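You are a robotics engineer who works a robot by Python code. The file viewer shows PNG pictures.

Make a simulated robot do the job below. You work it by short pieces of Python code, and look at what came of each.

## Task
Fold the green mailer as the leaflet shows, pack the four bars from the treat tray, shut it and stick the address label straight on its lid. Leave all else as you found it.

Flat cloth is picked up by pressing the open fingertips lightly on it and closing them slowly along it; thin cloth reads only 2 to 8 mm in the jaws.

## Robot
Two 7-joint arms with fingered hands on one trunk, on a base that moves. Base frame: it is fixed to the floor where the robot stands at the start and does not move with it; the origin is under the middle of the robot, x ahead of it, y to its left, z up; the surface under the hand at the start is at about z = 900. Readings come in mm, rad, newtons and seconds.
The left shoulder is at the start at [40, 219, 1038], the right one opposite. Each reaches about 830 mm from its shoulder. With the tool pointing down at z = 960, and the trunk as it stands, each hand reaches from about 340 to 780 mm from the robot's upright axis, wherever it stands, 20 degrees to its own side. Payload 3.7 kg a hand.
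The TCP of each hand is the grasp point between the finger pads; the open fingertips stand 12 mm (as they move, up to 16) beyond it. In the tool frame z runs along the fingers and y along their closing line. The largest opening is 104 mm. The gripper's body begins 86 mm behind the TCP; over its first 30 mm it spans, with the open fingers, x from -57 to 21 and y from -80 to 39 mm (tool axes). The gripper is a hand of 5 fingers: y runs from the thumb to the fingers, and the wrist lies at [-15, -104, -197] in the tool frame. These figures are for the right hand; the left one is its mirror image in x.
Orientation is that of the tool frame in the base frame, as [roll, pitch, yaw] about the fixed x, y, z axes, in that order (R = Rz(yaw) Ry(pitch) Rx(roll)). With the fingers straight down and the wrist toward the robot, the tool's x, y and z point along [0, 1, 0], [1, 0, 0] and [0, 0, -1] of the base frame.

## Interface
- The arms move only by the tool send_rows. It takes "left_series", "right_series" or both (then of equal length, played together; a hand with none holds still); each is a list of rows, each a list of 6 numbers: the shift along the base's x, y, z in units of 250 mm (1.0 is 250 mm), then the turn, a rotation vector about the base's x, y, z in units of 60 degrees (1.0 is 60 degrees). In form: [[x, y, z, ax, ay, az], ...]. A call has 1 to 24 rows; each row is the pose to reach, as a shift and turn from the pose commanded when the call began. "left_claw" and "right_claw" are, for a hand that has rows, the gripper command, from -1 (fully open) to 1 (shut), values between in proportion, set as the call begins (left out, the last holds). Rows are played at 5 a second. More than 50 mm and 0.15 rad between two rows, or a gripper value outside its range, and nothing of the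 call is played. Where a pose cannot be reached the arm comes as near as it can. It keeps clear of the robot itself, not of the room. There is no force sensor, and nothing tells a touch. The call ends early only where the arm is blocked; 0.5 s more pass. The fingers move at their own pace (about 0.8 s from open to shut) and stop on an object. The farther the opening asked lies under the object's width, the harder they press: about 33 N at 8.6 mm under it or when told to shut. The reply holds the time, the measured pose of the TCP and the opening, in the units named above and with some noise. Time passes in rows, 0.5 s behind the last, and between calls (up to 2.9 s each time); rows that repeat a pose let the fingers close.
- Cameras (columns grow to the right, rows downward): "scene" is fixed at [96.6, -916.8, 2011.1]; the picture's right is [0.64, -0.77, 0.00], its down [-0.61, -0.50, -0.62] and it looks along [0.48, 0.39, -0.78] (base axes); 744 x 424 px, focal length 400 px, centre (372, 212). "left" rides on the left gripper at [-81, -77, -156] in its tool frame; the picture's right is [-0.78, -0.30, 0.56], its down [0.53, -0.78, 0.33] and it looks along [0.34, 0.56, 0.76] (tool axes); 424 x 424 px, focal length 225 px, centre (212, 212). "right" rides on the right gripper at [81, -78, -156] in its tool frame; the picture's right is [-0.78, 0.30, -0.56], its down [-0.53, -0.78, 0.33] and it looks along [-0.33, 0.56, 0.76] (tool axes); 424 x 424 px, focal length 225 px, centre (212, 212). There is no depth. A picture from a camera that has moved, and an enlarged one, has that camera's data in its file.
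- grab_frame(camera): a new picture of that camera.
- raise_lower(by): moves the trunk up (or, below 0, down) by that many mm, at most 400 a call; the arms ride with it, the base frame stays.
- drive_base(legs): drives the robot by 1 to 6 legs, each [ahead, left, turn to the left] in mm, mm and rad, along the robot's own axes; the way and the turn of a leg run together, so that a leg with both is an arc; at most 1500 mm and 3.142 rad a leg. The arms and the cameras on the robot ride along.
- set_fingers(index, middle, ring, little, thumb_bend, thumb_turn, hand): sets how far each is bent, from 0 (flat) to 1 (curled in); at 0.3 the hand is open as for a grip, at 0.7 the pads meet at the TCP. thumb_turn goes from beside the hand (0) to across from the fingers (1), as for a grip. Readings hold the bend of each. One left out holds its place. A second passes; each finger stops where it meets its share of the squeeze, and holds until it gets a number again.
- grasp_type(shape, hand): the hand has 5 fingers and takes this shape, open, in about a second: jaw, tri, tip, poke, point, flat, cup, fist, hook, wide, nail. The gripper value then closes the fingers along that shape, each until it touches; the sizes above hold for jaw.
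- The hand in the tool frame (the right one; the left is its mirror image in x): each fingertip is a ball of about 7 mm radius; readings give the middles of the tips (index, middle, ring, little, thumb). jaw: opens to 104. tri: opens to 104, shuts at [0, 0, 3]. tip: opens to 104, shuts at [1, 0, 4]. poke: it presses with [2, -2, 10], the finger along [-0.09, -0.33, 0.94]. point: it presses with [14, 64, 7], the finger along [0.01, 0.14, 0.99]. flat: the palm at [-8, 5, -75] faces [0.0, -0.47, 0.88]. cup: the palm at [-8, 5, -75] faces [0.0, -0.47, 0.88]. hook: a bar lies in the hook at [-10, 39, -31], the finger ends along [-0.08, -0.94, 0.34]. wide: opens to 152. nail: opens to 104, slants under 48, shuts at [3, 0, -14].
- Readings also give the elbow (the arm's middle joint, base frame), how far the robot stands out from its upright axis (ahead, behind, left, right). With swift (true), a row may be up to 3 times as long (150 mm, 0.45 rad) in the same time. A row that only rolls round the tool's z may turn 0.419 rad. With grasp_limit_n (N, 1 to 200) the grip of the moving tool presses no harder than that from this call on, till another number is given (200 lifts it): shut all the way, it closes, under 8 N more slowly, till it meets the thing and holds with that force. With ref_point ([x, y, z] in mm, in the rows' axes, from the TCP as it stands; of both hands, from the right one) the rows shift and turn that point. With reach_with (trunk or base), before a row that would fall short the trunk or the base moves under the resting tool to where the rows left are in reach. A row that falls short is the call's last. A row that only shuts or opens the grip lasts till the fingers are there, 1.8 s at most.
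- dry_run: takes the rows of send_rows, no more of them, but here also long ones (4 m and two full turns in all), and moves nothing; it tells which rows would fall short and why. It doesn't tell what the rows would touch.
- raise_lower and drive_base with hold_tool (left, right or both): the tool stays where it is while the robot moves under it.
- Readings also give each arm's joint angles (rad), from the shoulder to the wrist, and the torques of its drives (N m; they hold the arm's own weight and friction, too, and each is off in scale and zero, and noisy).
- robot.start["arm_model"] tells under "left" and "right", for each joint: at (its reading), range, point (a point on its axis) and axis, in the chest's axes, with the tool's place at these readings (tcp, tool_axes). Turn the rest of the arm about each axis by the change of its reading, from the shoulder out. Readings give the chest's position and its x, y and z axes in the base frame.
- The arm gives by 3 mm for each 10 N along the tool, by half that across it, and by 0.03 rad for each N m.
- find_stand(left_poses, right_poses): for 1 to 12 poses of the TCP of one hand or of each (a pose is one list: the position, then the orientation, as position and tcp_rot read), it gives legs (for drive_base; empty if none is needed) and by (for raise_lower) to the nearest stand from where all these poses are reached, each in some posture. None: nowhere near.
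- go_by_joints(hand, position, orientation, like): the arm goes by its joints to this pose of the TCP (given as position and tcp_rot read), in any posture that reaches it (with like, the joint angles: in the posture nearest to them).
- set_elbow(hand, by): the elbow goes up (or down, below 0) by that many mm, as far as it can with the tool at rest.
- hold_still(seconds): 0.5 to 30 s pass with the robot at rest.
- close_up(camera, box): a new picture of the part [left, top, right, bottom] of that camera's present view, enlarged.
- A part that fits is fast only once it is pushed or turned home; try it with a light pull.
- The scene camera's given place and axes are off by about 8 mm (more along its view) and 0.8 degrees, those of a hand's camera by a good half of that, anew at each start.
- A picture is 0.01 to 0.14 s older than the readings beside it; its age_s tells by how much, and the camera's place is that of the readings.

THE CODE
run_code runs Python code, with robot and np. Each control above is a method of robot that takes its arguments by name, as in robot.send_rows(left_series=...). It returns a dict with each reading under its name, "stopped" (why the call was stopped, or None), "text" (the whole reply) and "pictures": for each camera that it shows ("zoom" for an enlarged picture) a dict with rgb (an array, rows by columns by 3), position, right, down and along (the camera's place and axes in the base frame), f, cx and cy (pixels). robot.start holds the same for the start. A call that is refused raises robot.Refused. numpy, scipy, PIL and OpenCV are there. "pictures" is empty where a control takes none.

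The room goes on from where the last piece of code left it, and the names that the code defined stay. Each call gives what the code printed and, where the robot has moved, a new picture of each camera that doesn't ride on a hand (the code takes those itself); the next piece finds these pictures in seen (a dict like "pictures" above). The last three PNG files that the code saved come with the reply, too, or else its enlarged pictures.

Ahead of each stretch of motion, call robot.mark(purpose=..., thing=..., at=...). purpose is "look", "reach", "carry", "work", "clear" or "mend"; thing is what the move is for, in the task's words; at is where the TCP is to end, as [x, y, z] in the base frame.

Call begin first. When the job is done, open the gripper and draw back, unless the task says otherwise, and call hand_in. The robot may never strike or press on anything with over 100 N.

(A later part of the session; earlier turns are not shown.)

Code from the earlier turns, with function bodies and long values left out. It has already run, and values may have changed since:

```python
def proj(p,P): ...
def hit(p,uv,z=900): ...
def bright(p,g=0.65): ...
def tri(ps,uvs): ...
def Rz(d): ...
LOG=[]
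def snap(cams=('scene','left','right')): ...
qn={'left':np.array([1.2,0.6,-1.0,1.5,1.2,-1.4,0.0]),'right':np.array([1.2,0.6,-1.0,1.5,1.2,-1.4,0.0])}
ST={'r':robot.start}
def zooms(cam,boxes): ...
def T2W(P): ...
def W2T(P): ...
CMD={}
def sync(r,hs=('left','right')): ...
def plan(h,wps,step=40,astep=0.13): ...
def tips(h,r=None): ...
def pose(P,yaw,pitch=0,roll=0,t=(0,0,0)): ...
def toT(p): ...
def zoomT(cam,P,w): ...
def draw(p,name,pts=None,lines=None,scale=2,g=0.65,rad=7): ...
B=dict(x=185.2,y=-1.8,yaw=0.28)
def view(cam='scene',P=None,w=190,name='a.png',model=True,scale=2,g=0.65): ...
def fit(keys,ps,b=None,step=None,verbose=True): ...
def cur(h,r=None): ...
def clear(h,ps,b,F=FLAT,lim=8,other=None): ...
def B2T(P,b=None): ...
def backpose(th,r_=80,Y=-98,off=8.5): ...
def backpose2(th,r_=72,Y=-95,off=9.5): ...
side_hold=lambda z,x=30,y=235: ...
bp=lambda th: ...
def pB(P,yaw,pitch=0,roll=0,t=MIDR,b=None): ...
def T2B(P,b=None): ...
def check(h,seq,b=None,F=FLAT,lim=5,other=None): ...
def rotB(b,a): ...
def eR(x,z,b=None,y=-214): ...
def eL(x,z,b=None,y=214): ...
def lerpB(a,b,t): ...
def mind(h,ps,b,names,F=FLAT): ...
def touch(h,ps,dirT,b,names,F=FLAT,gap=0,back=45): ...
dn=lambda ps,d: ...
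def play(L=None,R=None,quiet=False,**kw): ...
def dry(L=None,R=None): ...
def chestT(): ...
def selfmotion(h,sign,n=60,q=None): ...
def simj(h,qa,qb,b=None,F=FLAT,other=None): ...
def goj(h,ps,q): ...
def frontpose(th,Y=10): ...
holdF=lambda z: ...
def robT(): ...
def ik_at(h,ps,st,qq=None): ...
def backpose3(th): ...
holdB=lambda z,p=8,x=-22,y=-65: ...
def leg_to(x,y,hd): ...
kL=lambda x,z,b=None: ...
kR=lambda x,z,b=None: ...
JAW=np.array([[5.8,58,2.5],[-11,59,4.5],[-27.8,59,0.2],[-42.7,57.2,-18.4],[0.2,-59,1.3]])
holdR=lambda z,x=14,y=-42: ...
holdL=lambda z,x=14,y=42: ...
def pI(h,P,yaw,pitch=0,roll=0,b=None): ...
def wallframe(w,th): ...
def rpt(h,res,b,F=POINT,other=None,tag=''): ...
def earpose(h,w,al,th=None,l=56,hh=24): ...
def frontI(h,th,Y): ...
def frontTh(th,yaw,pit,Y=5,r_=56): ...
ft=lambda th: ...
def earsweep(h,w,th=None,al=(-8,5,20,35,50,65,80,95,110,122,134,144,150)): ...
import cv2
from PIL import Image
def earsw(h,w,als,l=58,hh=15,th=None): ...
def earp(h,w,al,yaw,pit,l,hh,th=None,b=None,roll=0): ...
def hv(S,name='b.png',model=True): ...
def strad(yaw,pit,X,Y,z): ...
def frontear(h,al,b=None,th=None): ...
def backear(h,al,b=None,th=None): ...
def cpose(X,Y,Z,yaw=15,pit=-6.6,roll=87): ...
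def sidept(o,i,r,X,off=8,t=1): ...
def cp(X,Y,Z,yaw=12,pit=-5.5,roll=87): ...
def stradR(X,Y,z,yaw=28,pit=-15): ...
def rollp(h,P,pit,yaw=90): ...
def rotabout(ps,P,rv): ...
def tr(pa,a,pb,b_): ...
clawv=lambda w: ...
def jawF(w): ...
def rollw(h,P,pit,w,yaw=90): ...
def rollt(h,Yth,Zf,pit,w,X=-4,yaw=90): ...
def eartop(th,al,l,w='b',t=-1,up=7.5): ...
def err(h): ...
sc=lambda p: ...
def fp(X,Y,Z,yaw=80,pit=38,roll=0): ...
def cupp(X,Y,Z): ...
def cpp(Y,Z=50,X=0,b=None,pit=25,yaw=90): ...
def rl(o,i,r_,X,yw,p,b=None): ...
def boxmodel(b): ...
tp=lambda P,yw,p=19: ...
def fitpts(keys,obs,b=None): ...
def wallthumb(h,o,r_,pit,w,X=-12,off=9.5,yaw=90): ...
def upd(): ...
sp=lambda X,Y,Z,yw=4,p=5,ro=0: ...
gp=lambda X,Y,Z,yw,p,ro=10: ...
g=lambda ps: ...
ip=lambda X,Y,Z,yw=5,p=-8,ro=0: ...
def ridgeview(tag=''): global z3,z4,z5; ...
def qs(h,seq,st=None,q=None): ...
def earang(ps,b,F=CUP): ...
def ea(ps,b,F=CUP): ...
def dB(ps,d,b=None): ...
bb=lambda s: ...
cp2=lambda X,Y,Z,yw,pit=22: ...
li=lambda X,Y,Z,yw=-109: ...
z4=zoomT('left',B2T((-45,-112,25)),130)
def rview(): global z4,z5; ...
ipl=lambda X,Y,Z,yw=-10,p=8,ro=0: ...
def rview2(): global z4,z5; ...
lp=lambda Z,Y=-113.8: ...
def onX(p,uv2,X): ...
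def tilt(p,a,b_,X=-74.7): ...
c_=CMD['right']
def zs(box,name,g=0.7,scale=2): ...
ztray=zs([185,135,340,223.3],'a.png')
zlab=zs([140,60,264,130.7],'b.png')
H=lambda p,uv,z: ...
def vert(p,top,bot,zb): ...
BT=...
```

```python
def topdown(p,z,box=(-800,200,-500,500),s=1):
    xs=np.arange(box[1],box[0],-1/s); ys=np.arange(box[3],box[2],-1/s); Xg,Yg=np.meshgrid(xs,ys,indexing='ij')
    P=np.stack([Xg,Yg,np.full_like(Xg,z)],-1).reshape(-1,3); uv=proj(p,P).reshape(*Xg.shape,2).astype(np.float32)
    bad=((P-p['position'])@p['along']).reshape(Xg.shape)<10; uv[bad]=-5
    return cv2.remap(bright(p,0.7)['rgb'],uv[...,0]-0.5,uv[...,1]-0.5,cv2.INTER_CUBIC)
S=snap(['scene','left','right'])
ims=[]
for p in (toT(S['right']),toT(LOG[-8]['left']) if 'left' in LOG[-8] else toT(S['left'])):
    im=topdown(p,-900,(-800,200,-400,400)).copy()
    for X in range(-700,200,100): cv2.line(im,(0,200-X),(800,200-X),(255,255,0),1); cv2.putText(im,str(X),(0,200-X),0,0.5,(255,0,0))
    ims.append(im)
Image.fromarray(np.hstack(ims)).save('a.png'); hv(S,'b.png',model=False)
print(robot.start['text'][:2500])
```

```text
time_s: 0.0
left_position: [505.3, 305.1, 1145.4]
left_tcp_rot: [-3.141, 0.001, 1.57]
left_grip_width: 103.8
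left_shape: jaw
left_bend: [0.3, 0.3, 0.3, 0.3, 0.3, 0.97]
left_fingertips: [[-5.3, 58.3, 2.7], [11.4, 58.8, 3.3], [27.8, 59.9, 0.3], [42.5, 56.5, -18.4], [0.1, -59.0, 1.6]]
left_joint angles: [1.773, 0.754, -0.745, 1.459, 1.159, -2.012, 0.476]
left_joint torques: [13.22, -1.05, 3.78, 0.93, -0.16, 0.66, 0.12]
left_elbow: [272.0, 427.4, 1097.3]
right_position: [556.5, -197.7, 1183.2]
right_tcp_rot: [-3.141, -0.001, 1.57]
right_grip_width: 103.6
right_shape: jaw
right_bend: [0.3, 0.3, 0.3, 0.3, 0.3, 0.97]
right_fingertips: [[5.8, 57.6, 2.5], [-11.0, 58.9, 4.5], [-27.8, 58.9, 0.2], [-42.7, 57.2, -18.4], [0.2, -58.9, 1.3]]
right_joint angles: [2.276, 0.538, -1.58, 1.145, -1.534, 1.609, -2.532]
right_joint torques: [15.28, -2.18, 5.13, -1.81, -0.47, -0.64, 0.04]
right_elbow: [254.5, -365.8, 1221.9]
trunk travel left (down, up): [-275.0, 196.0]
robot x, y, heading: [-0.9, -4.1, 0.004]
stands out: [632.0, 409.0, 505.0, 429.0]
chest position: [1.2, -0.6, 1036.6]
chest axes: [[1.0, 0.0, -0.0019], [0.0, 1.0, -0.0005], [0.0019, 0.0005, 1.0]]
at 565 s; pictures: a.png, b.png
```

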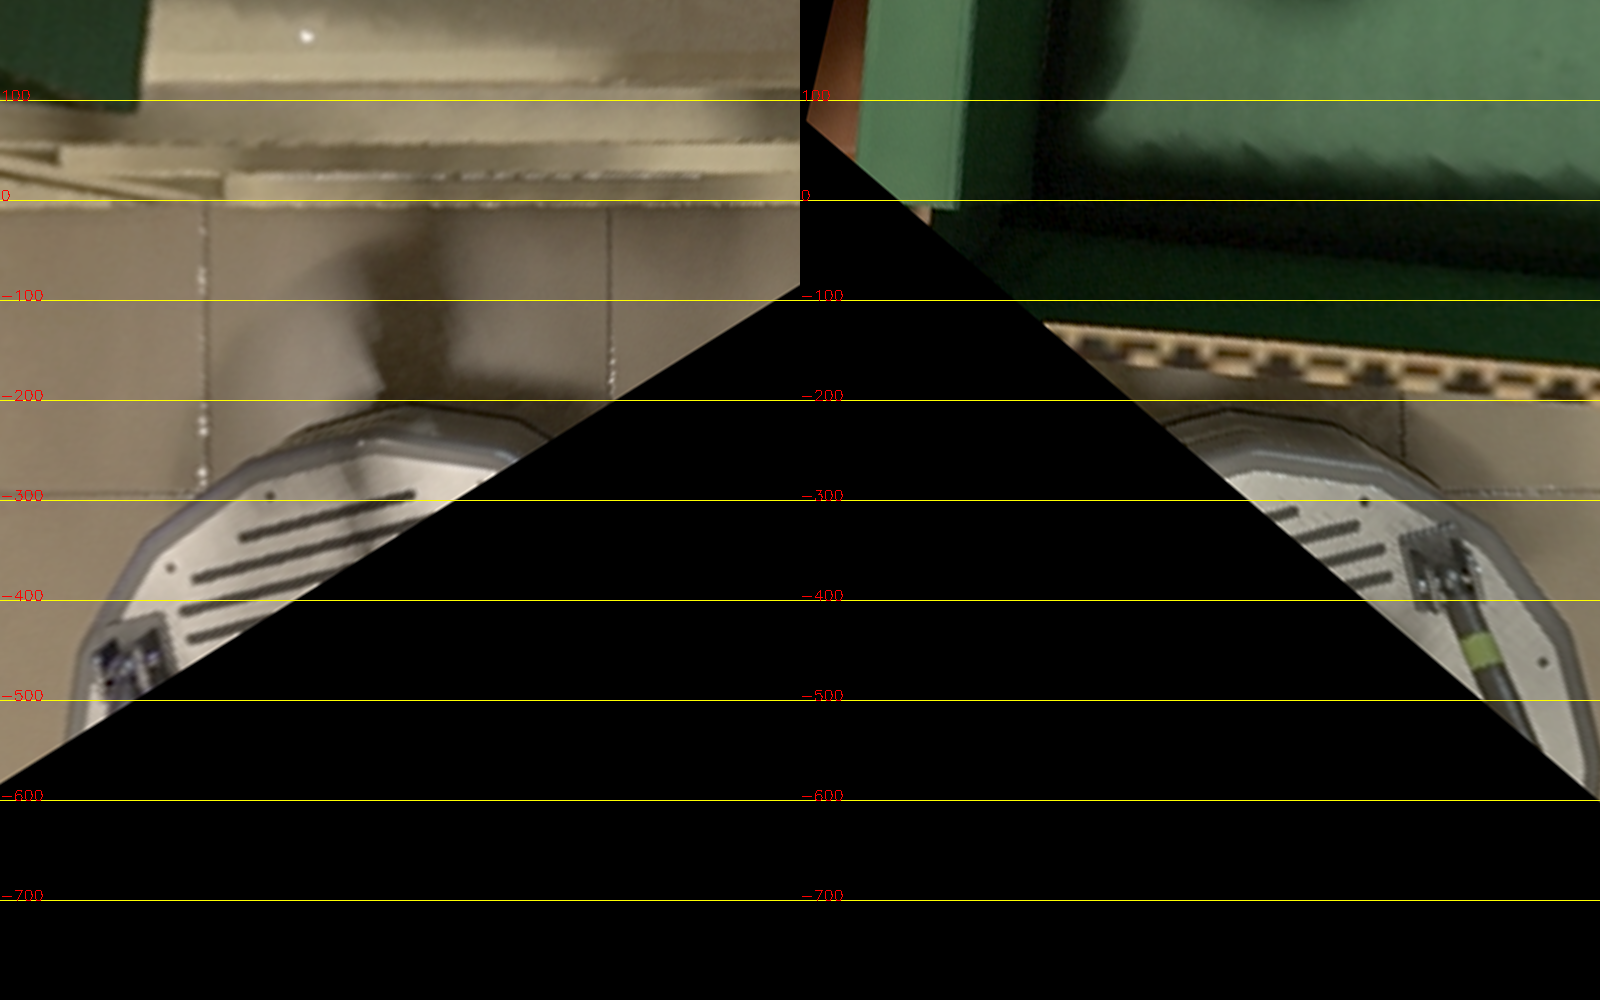

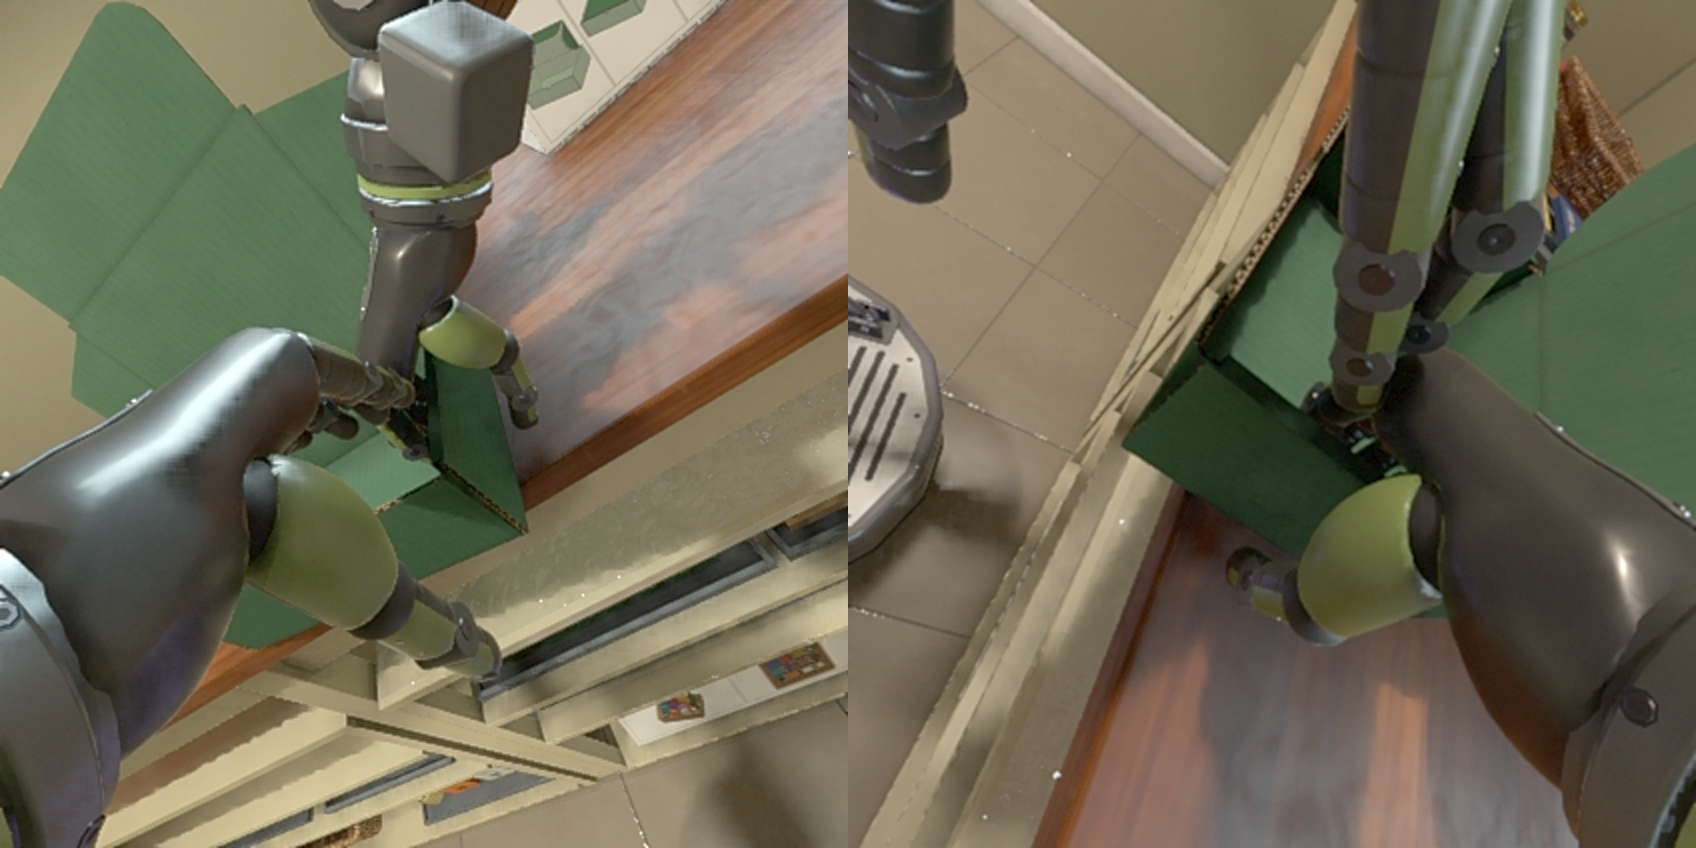

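```python
z=zoomT('scene',(B['x']+20,B['y'],80),300); B.update(f=85,efr=89,ebr=89); fit(['x','y','yaw'],[z])
b2=dict(B,x=115,y=128,yaw=-10)
S1=(-392,240,-14,293)
def rel(ps,frm,to):
    "pose riding with the robot from stand frm to stand to"
    Rm=Rz(to[2]-frm[2]); return (T2W((to[0],to[1],0))+Rm@(ps[0]-T2W((frm[0],frm[1],0))),Rm@ps[1])
S0=robT(); print(S0)
Lpark=pose((215,440,135),0,0); Rpark=pose((25,-85,190),25,8)
Lp0,Rp0=rel(Lpark,S1,S0),rel(Rpark,S1,S0); print(W2T(Lp0[0]),W2T(Rp0[0]))
for nm,ps in (('pral',pose((369,435,20),0)),('marz',pose((269,452,20),0)),('noug',pose((70,452,20),0)),('flap',pose((165,418,20),-90,20)),('box',pB((0,-8,15),0,0,0,(0,0,0),b2)),('boxup',pB((0,-8,115),0,0,0,(0,0,0),b2)),('tuck',pB((98,40,285),-10,10,0,(0,0,0),b2))):
    print(nm,qs('left',[ps],S1,qn['left']))
for nm,ps in (('flap0',pB((110,-155,190),10,15,0,JAW[0],b2)),('flap1',pB((66,-62,190),10,15,0,JAW[0],b2)),('tuck',pB((110,-20,285),10,20,0,JAW[0],b2)),('close',pB((-40,-20,95),10,25,0,JAW[0],b2))):
    print(nm,qs('right',[ps],S1,[1.37, 1.0, -1.3, 1.8, 1.8, -1.0, 0.3]))
```

```text
fit 1053 {'x': 47.2, 'y': -0.8, 'yaw': -7.7, 'tilt': 0, 'b': 86.2, 'dr': 0, 'lid': 0.2, 'f': 85, 'ebl': 89, 'ebr': 89, 'efl': 89, 'efr': 89, 'ol': 90, 'il': 180, 'or': 90, 'ir': 180, 'roll': 0}
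(np.float64(-452.53202192489454), np.float64(-30.905972441694004), np.float64(13.967049723592735), np.float64(294.79999999999995))
[-10.21 430.4  135.  ] [  68.18 -122.39  190.  ]
pral [([1.18, 0.6, -0.94, 0.85, 0.81, -1.06, 0.44], np.float64(0.1))]
marz [([0.97, 0.92, -0.91, 1.5, 0.79, -1.2, 0.74], np.float64(0.0))]
noug [([0.67, 1.36, -0.91, 2.33, 0.68, -1.28, 1.26], np.float64(0.0))]
flap [([0.75, 0.97, -0.66, 1.26, 2.07, -1.33, -1.36], np.float64(0.1))]
box [([1.05, 0.26, -1.19, 1.69, 0.46, -1.64, 1.23], np.float64(0.0))]
boxup [([1.26, 0.24, -1.13, 1.72, 0.65, -1.8, 1.22], np.float64(0.0))]
tuck [([1.57, 0.31, -0.99, 1.42, 0.82, -1.59, 0.77], np.float64(0.2))]
flap0 [([1.59, 0.82, -1.44, 1.82, 0.95, -1.07, 0.89], np.float64(0.1))]
flap1 [([1.63, 0.64, -1.48, 1.97, 0.84, -1.26, 1.18], np.float64(0.0))]
tuck [([1.79, 0.46, -1.45, 1.72, 0.93, -1.25, 1.12], np.float64(0.0))]
close [([1.19, 0.58, -1.56, 2.35, 0.13, -1.55, 1.47], np.float64(0.2))]
at 565 s; pictures: 1262_zoom.png
```

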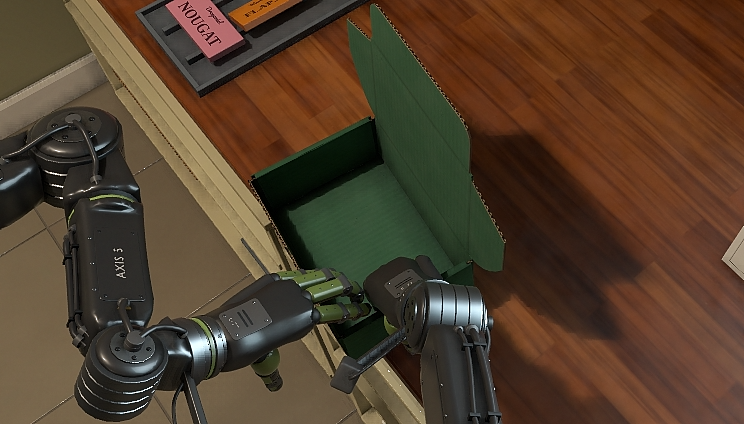

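```python
def carry(ps,b0,b1_):
    Rm=Rz(b1_['yaw']-b0['yaw']); return (T2W((b1_['x'],b1_['y'],0))+Rm@(ps[0]-T2W((b0['x'],b0['y'],0))),Rm@ps[1])
g0=dn(CMD['right'],(0,0.5,0)); mix=lambda s:dict(B,**{k:B[k]+(b2[k]-B[k])*s for k in ('x','y','yaw')})
Ls=plan('left',[dn(CMD['left'],(-12,8,35)),pose((-85,-20,155),2,10),pose((-60,200,155),14,3),Lp0],step=45)
Rs=[g0]*4+[dn(carry(g0,B,mix(s)),(0,0,1)) for s in (0.04,0.14,0.28,0.43,0.58,0.73,0.87,0.96,1)]
print(len(Ls),len(Rs))
robot.mark(purpose='carry',thing='mailer (back from the counter edge, next to the treat tray)',at=list(map(float,Rs[-1][0])))
if dry(L=Ls,R=Rs):
    r=play(L=Ls,R=Rs,right_claw=1,grasp_limit_n=10)
    B.update({k:b2[k] for k in ('x','y','yaw')}); z=zoomT('scene',(B['x']+20,B['y'],80),300); fit(['x','y','yaw'],[z])
    z=view('scene',None,220,'a.png'); S=snap(['left','right']); hv(S,'b.png'); print(T2B(tips('right')).round(1))
```

```text
14 13
every row is in reach
left t 568.9 T [-10.7 431.3 138.7] err [-0.4  0.9  3.7] rot [ 0.8 -0.2 -0.1] w 98.9 tq [12.05, -0.84, 6.79, -0.33, -0.54, 0.29, 0.13]
   q [1.648, 1.127, -1.536, 1.815, 1.084, -1.283, 0.984]
right t 568.9 T [76.8 12.  23.5] err [-0.2  0.7 -0.7] rot [-0.  -0.1  0.3] w 8.5 tq [16.23, -0.53, 6.99, -0.77, 0.14, 0.65, 0.02]
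   q [1.723, 0.618, -2.04, 1.553, 2.039, -0.599, -0.527]
fit 413 {'x': 124.9, 'y': 123.9, 'yaw': -15.0, 'tilt': 0, 'b': 86.2, 'dr': 0, 'lid': 0.2, 'f': 85, 'ebl': 89, 'ebr': 89, 'efl': 89, 'efr': 89, 'ol': 90, 'il': 180, 'or': 90, 'ir': 180, 'roll': 0}
[[ -23.6 -109.    20.2]
 [  -7.3 -109.2   19.5]
 [   7.9 -107.5   23.7]
 [  23.5 -105.8   36.6]
 [ -16.1 -129.7   21.4]]
at 569 s; pictures: scene, a.png, b.png
```

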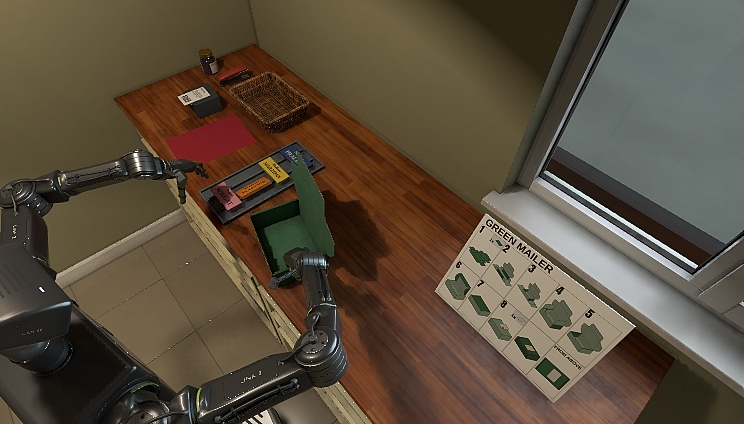

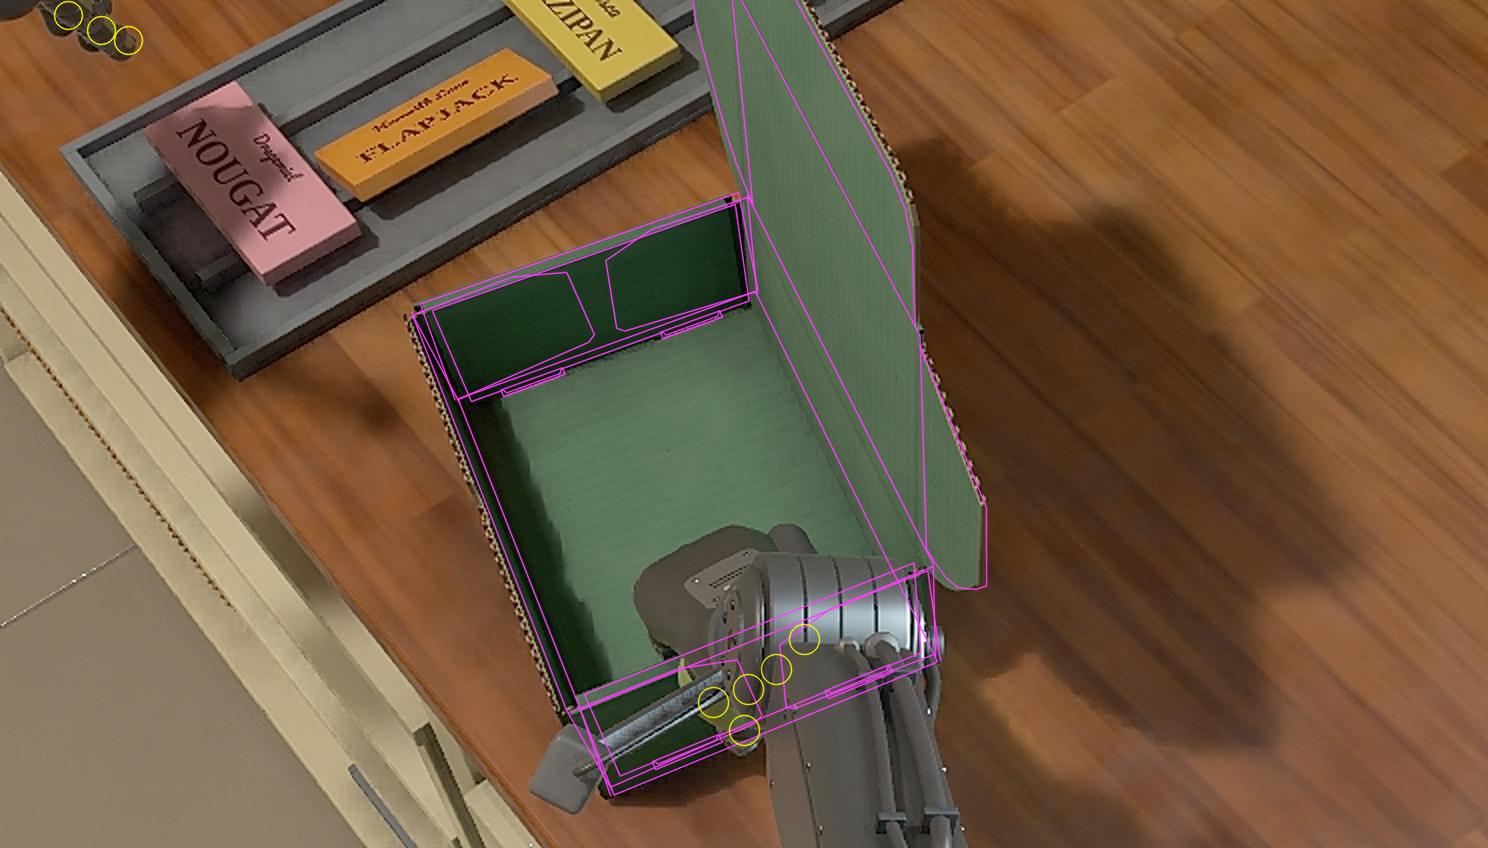

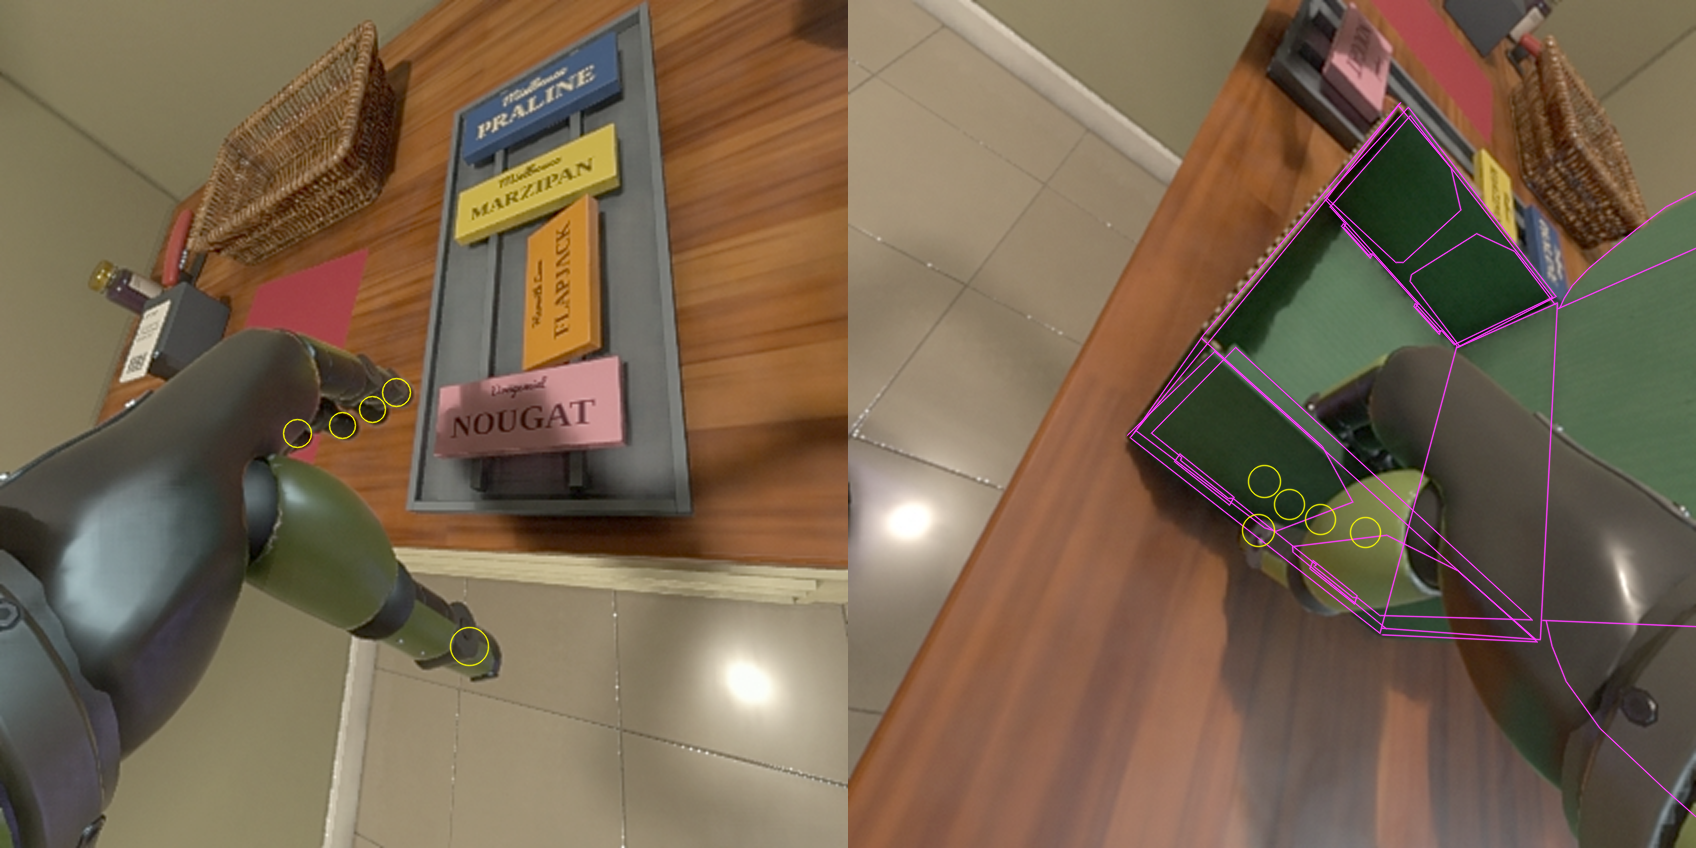

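```python
zA=zoomT('left',(120,435,20),170); zB=zoomT('left',(300,440,20),130)
Image.fromarray(np.hstack([draw(zA,None),draw(zB,None)])).save('b.png')
zL0=zoomT('left',(230,986,72),80); draw(zL0,'c.png')
```

```text
at 569 s; pictures: b.png, c.png
```

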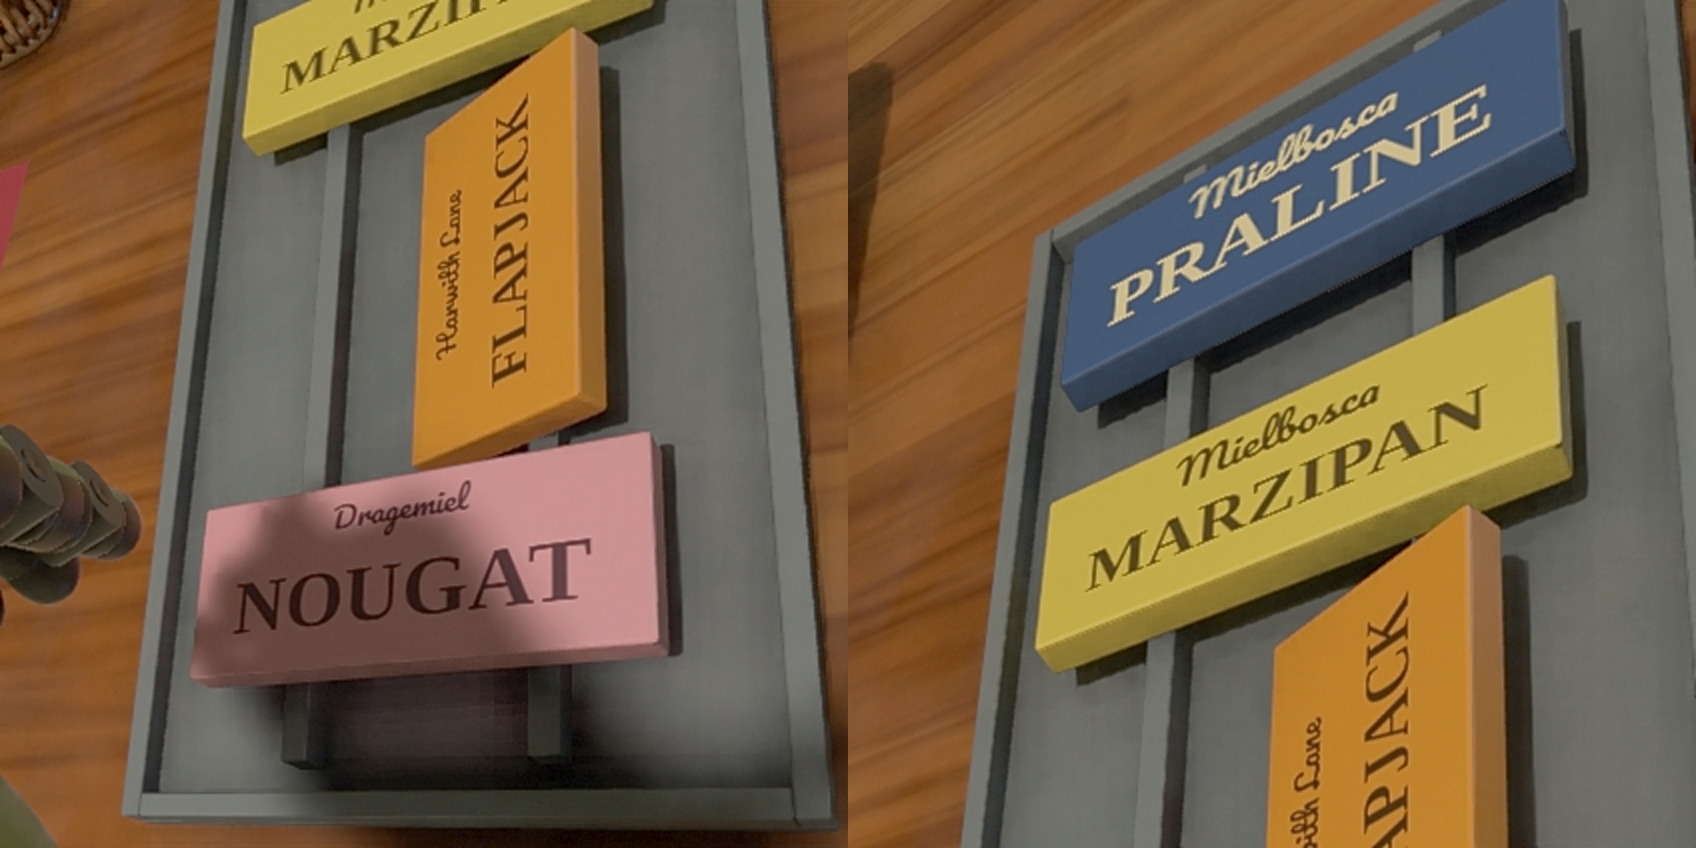

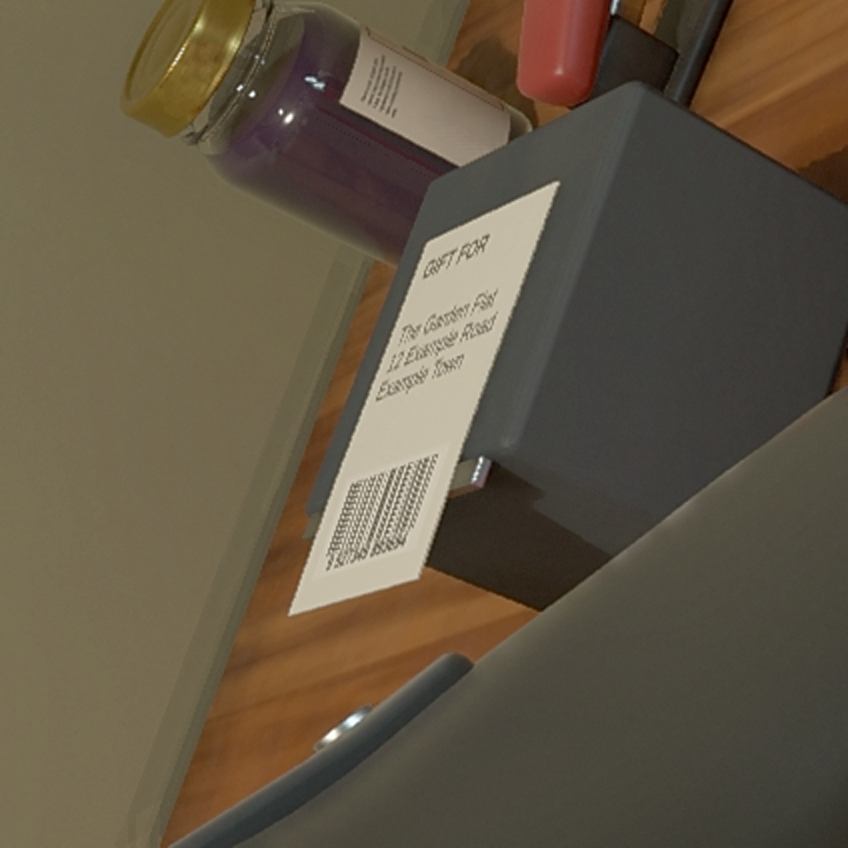

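```python
def t3(pa,a,pb,b_):
    X,e=tri([pa,pb],[np.array(a)/2,np.array(b_)/2]); return X,e
LT={'nougat':(zA,[(190,677),(208,510),(652,431),(659,641)]),'marz':(zB,[(1034-848,646),(1053-848,501),(1553-848,273),(1562-848,443)]),'pral':(zB,[(1061-848,382),(1077-848,243),None,(1565-848,129)]),'flap':(zA,[(412,464),(426,137),(574,28),(583,390)])}
BAR={}
for k,(zz,uv) in LT.items():
    out=[t3(ztray,a,zz,b_) for a,b_ in zip(BT[k],uv) if b_]; BAR[k]=np.array([o[0] for o in out]); print(k,BAR[k].round(1).tolist(),[o[1][1] for o in out])
print('flap low right',t3(ztray,(555,618),zA,(607,410)),t3(ztray,(834,463),zA,(598,46)))
print('noug bottom',t3(ztray,(421,741),zA,(669,653)),'rails',t3(ztray,(332,735),zA,(560,756)),t3(ztray,(238,620),zA,(307,765)),t3(ztray,(124,546),zA,(122,814)))
LAB=np.array([t3(zlab,a,zL0,b_)[0] for a,b_ in zip([(449,440),(756,322),(846,423),(536,546)],[(288,615),(425,241),(560,181),(419,578)])]); print(LAB.round(1),np.linalg.norm(LAB-np.roll(LAB,1,0),axis=1))
print('bar',t3(zlab,(618,540),zL0,(478,490)))
```

```text
nougat [[40.9, 492.3, 42.4], [95.2, 495.2, 37.1], [96.2, 370.4, 30.4], [41.9, 371.1, 32.3]] [0.9, 1.0, 2.1, 1.9]
marz [[239.0, 498.1, 36.4], [288.8, 496.8, 35.7], [290.0, 366.0, 31.7], [239.6, 366.7, 32.1]] [0.1, 0.1, 1.6, 0.6]
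pral [[335.6, 499.2, 35.0], [392.3, 498.4, 33.9], [335.6, 362.5, 32.2]] [0.4, 0.2, 0.4]
flap [[104.0, 435.4, 23.9], [223.1, 436.2, 21.2], [219.7, 383.4, 44.0], [104.3, 383.1, 44.1]] [1.7, 0.5, 0.5, 1.2]
flap low right (array([103.62, 380.3 ,  33.89]), [1.0, 1.0]) (array([221.69, 379.93,  32.77]), [0.5, 0.5])
noug bottom (array([ 41.94, 371.02,  22.63]), [2.0, 2.0]) rails (array([ 19.82, 397.96,  18.05]), [1.7, 1.7]) (array([ 18.75, 464.27,  23.29]), [1.4, 1.4]) (array([  5.19, 527.41,  20.95]), [2.3, 2.3])
[[ 174.2 1012.2   79.4]
 [ 286.5 1004.9   81.1]
 [ 282.9  930.2   80.3]
 [ 170.7  936.8   79. ]] [ 75.46 112.57  74.79 112.43]
bar (array([193.76, 925.2 ,  76.88]), [1.3, 1.3])
at 569 s; pictures: none, as the robot has not moved
```

```python
S0=robT(); S1=(-392,255,-15,293)
Rpark=pose((20,-70,200),15,10); Rp0=rel(Rpark,S1,S0); print(W2T(Rp0[0]),W2T(rel(CMD['left'],S0,S1)[0]))
c_=CMD['right']
Rs=[c_]+plan('right',[dn(c_,(0,0,30)),dn(c_,(-6,-6,85)),pose((58,-45,150),68,5),Rp0],step=42)
check('right',Rs[3:],F=jawF(60),lim=10)
for s in (0,0.25,0.5,0.75,1):
    st=tuple(S0[i]+(S1[i]-S0[i])*s for i in range(3)); print(clear('right',rel(Rp0,S0,st),B,JAW,30),clear('left',rel(CMD['left'],S0,st),B,JAW,30))
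robot.mark(purpose='clear',thing='right side wall of the mailer',at=list(map(float,Rp0[0])))
if dry(R=Rs):
    r=play(R=Rs,right_claw=clawv(60),grasp_limit_n=200)
    leg=leg_to(*S1[:3]); print(leg)
    robot.mark(purpose='reach',thing='bars in the treat tray',at=list(map(float,rel(CMD['left'],S0,S1)[0])))
    r=robot.drive_base(legs=[leg]); ST['r']=r; sync(r); print(r['stopped'],robT(),cur('left')[0],cur('right')[0])
    S=snap(['left','right']); hv(S,'b.png')
```

```text
[  66.6 -114.1  200. ] [216.51 443.58 135.  ]
{} {}
{} {}
{} {}
{} {}
{} {}
every row is in reach
right t 573.0 T [  65.  -114.7  198.8] err [-1.6 -0.6 -1.2] rot [-0.4 -0.4  0. ] w 59.2 tq [11.53, -4.22, 6.87, -1.93, -0.45, 0.82, 0.04]
   q [2.311, 1.108, -2.169, 2.072, 1.508, -0.74, 0.503]
[59.29705498700788, 287.5828861758373, -0.5055703922656066]
None (np.float64(-389.40186663376613), np.float64(256.6518191288319), np.float64(-14.94775048982445), np.float64(294.79999999999995)) [218.22 445.53 138.9 ] [ 23.35 -67.95 198.9 ]
at 576 s; pictures: scene, b.png
```

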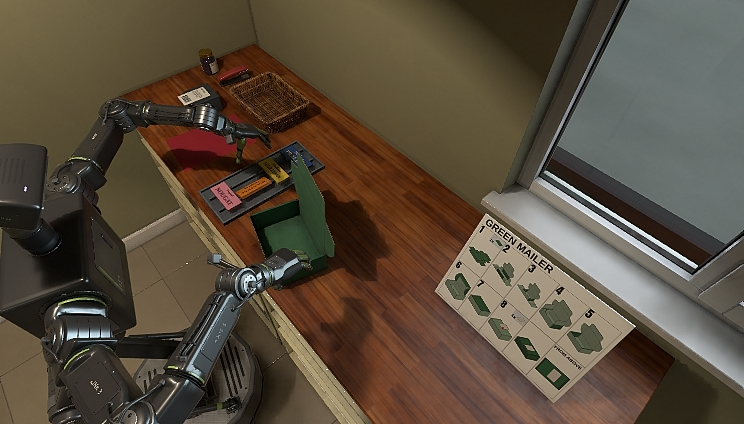

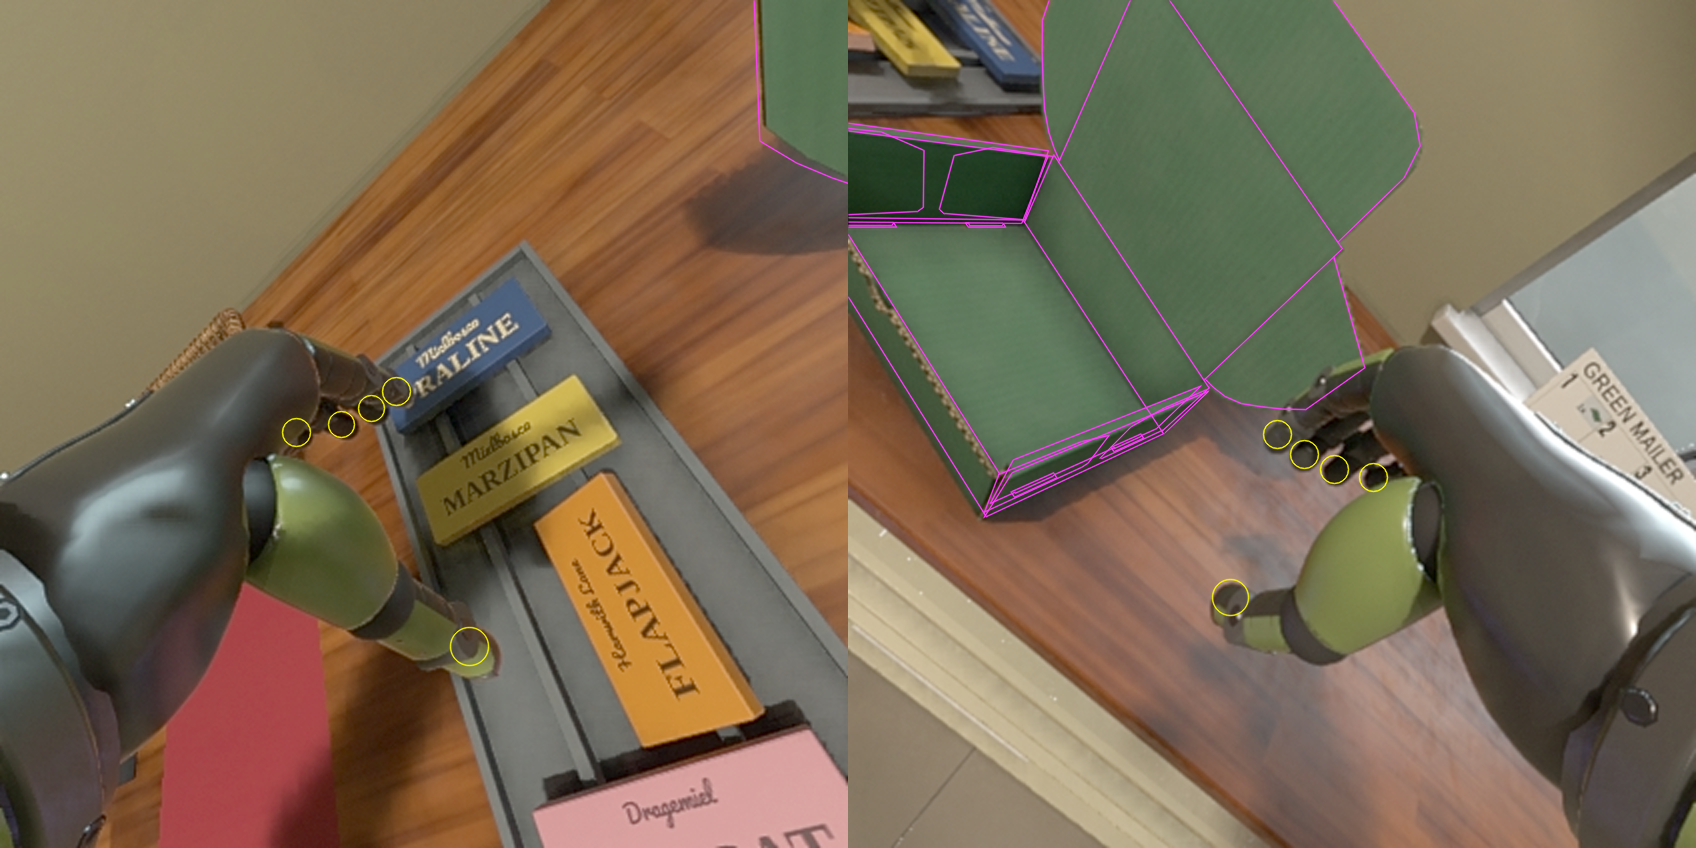

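```python
zC=zoomT('left',(150,425,20),190); zD=zoomT('left',(310,435,20),170)
Image.fromarray(np.hstack([draw(zC,None),draw(zD,None)])).save('b.png')
zz=zoomT('right',B2T((20,115,5)),100); draw(zz,'c.png',g=0.4)
```

```text
at 576 s; pictures: b.png, c.png
```

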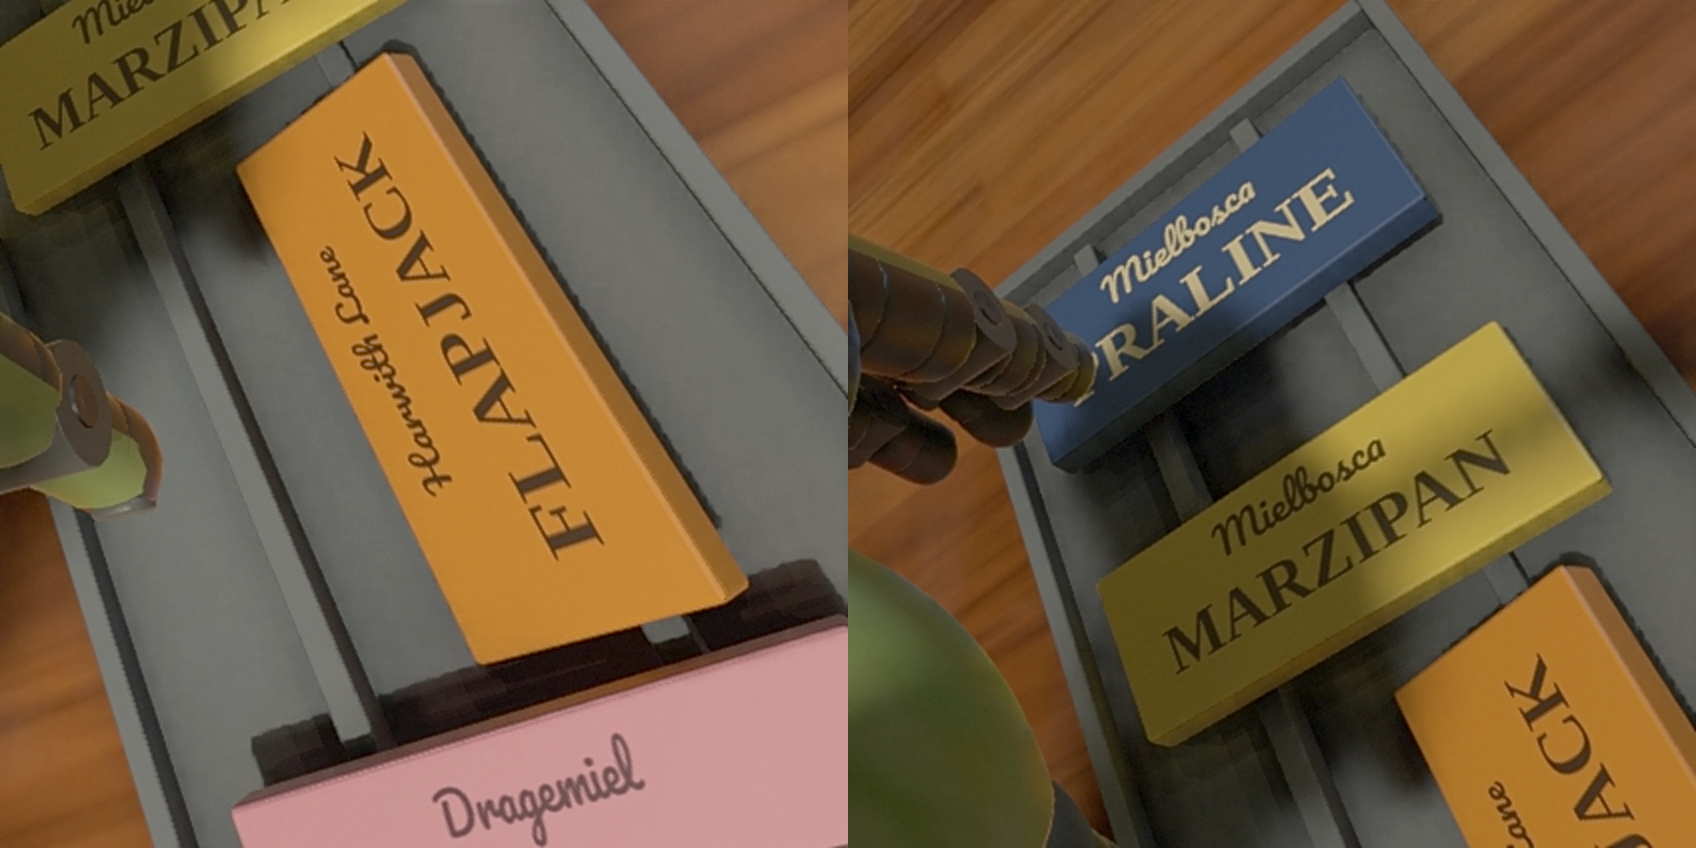

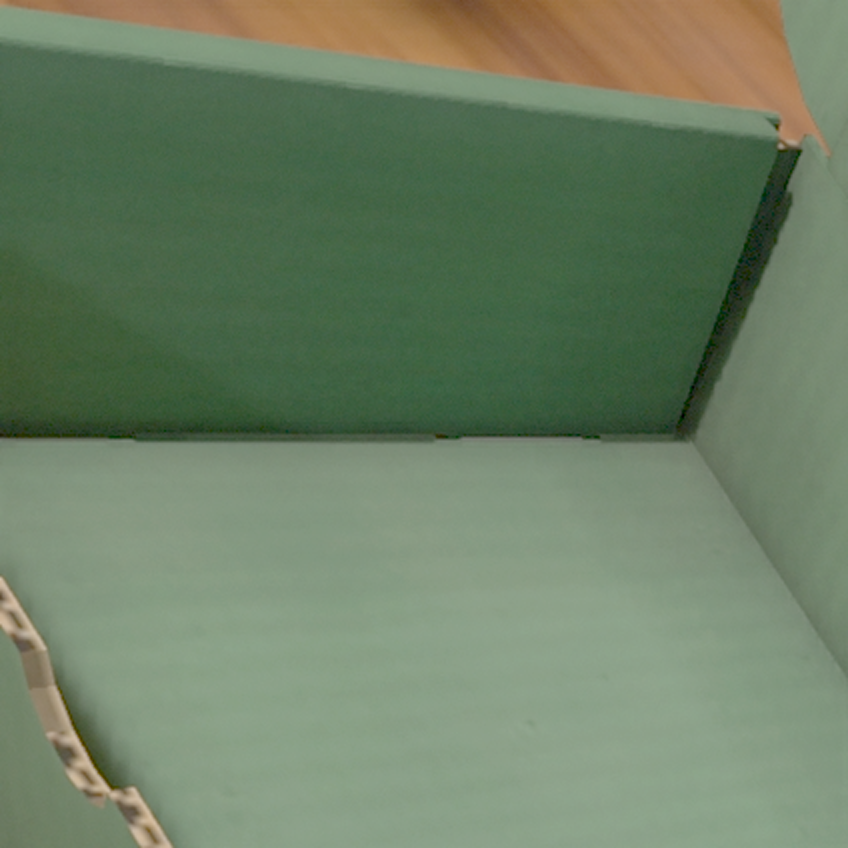

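```python
pairs={'flap':[(zA,(412,464),zC,(479,665)),(zA,(426,137),zC,(235,168)),(zA,(574,28),zC,(388,52)),(zA,(583,390),zC,(727,604)),(zA,(607,410),zC,(749,586))],
'marz':[(zB,(186,646),zD,(1146-848,740)),(zB,(205,501),zD,(1097-848,582)),(zB,(705,273),zD,(1496-848,320)),(zB,(714,443),zD,(1603-848,477)),(zB,(725,476),zD,(1613-848,491))],
'pral':[(zB,(213,382),zD,(1053-848,462)),(zB,(717,129),zD,(1425-848,195)),(zB,(728,163),zD,(1443-848,218))],
'noug':[(zA,(208,510),zC,(232,808))]}
for k,v in pairs.items():
    for a in v: X,e=t3(*a); print(k,X.round(1),e)
for z_ in (24,28):
    print(z_,'noug',H(zA,LT['nougat'][1],z_).round().tolist(),'\n marz',H(zD,[(298,740),(249,582),(648,320),(755,477)],z_).round().tolist(),'\n pral',H(zD,[(205,462),(494,76),(577,195)],z_).round().tolist())
print('rails',H(zC,[(338,738),(370,730),(648,643),(688,633)],14).round().tolist())
```

```text
flap [106.2 437.5  22.9] [0.4, 0.4]
flap [223.3 437.2  21.6] [0.7, 0.7]
flap [223.2 384.7  41.3] [0.2, 0.2]
flap [105.8 385.3  43.4] [1.4, 1.4]
flap [105.7 382.   31.8] [0.7, 0.7]
marz [240.4 499.7  35.1] [0.7, 0.7]
marz [289.2 497.7  35.6] [0.6, 0.6]
marz [288.7 367.1  34.2] [0.5, 0.5]
marz [239.5 367.6  32.7] [0.6, 0.6]
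marz [239.2 367.6  23.2] [0.7, 0.7]
pral [334.5 498.8  35.4] [0.3, 0.3]
pral [335.9 363.4  32.2] [0.7, 0.7]
pral [329.8 362.7  27.1] [1.1, 1.1]
noug [ 97.7 498.4  34.2] [0.2, 0.2]
24 noug [[48.0, 506.0, 24.0], [103.0, 505.0, 24.0], [102.0, 373.0, 24.0], [47.0, 373.0, 24.0]] 
 marz [[245.0, 507.0, 24.0], [296.0, 505.0, 24.0], [295.0, 368.0, 24.0], [243.0, 368.0, 24.0]] 
 pral [[343.0, 505.0, 24.0], [399.0, 364.0, 24.0], [342.0, 364.0, 24.0]]
28 noug [[47.0, 503.0, 28.0], [101.0, 503.0, 28.0], [100.0, 372.0, 28.0], [45.0, 372.0, 28.0]] 
 marz [[243.0, 504.0, 28.0], [294.0, 502.0, 28.0], [292.0, 368.0, 28.0], [241.0, 368.0, 28.0]] 
 pral [[340.0, 503.0, 28.0], [395.0, 364.0, 28.0], [339.0, 364.0, 28.0]]
rails [[101.0, 478.0, 14.0], [100.0, 470.0, 14.0], [100.0, 407.0, 14.0], [100.0, 399.0, 14.0]]
at 576 s; pictures: none, as the robot has not moved
```

```python
G=pose((160,409.6,37),-90,16)
pre=dn(G,(0,0,20))
Ls=plan('left',[pose((175,425,110),-55,8),dn(G,(0,2,50)),pre],step=30,astep=0.14)
robot.mark(purpose='reach',thing='flapjack bar',at=list(map(float,G[0])))
if dry(L=Ls):
    r=play(L=Ls,left_claw=clawv(68),grasp_limit_n=200); print(tips('left').round(1))
    zE=zoomT('left',(165,415,30),230); z=zoomT('scene',(165,420,40),124)
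    FL=np.array([[106,437.3,22.2],[223.3,437.3,22.2],[223.3,385,42.4],[106,385,42.4],[106,437.3,22.2]])
    draw(zE,'b.png',pts=tips('left'),lines=[FL]); draw(z,'a.png',pts=tips('left'),lines=[FL])
```

```text
every row is in reach
left t 579.4 T [161.  410.8  55.1] err [ 1.   1.2 -1.9] rot [-0.1  0.1 -0. ] w 69.0 tq [11.48, 2.89, 6.6, 1.04, 1.0, 0.12, 0.06]
   q [1.243, 1.15, -1.358, 1.417, 2.351, -1.094, -1.332]
[[154.9 370.4  62.9]
 [172.  370.3  63.2]
 [188.6 370.1  66.6]
 [203.2 373.3  79.6]
 [162.7 450.   40.8]]
at 579 s; pictures: scene, b.png, a.png
```

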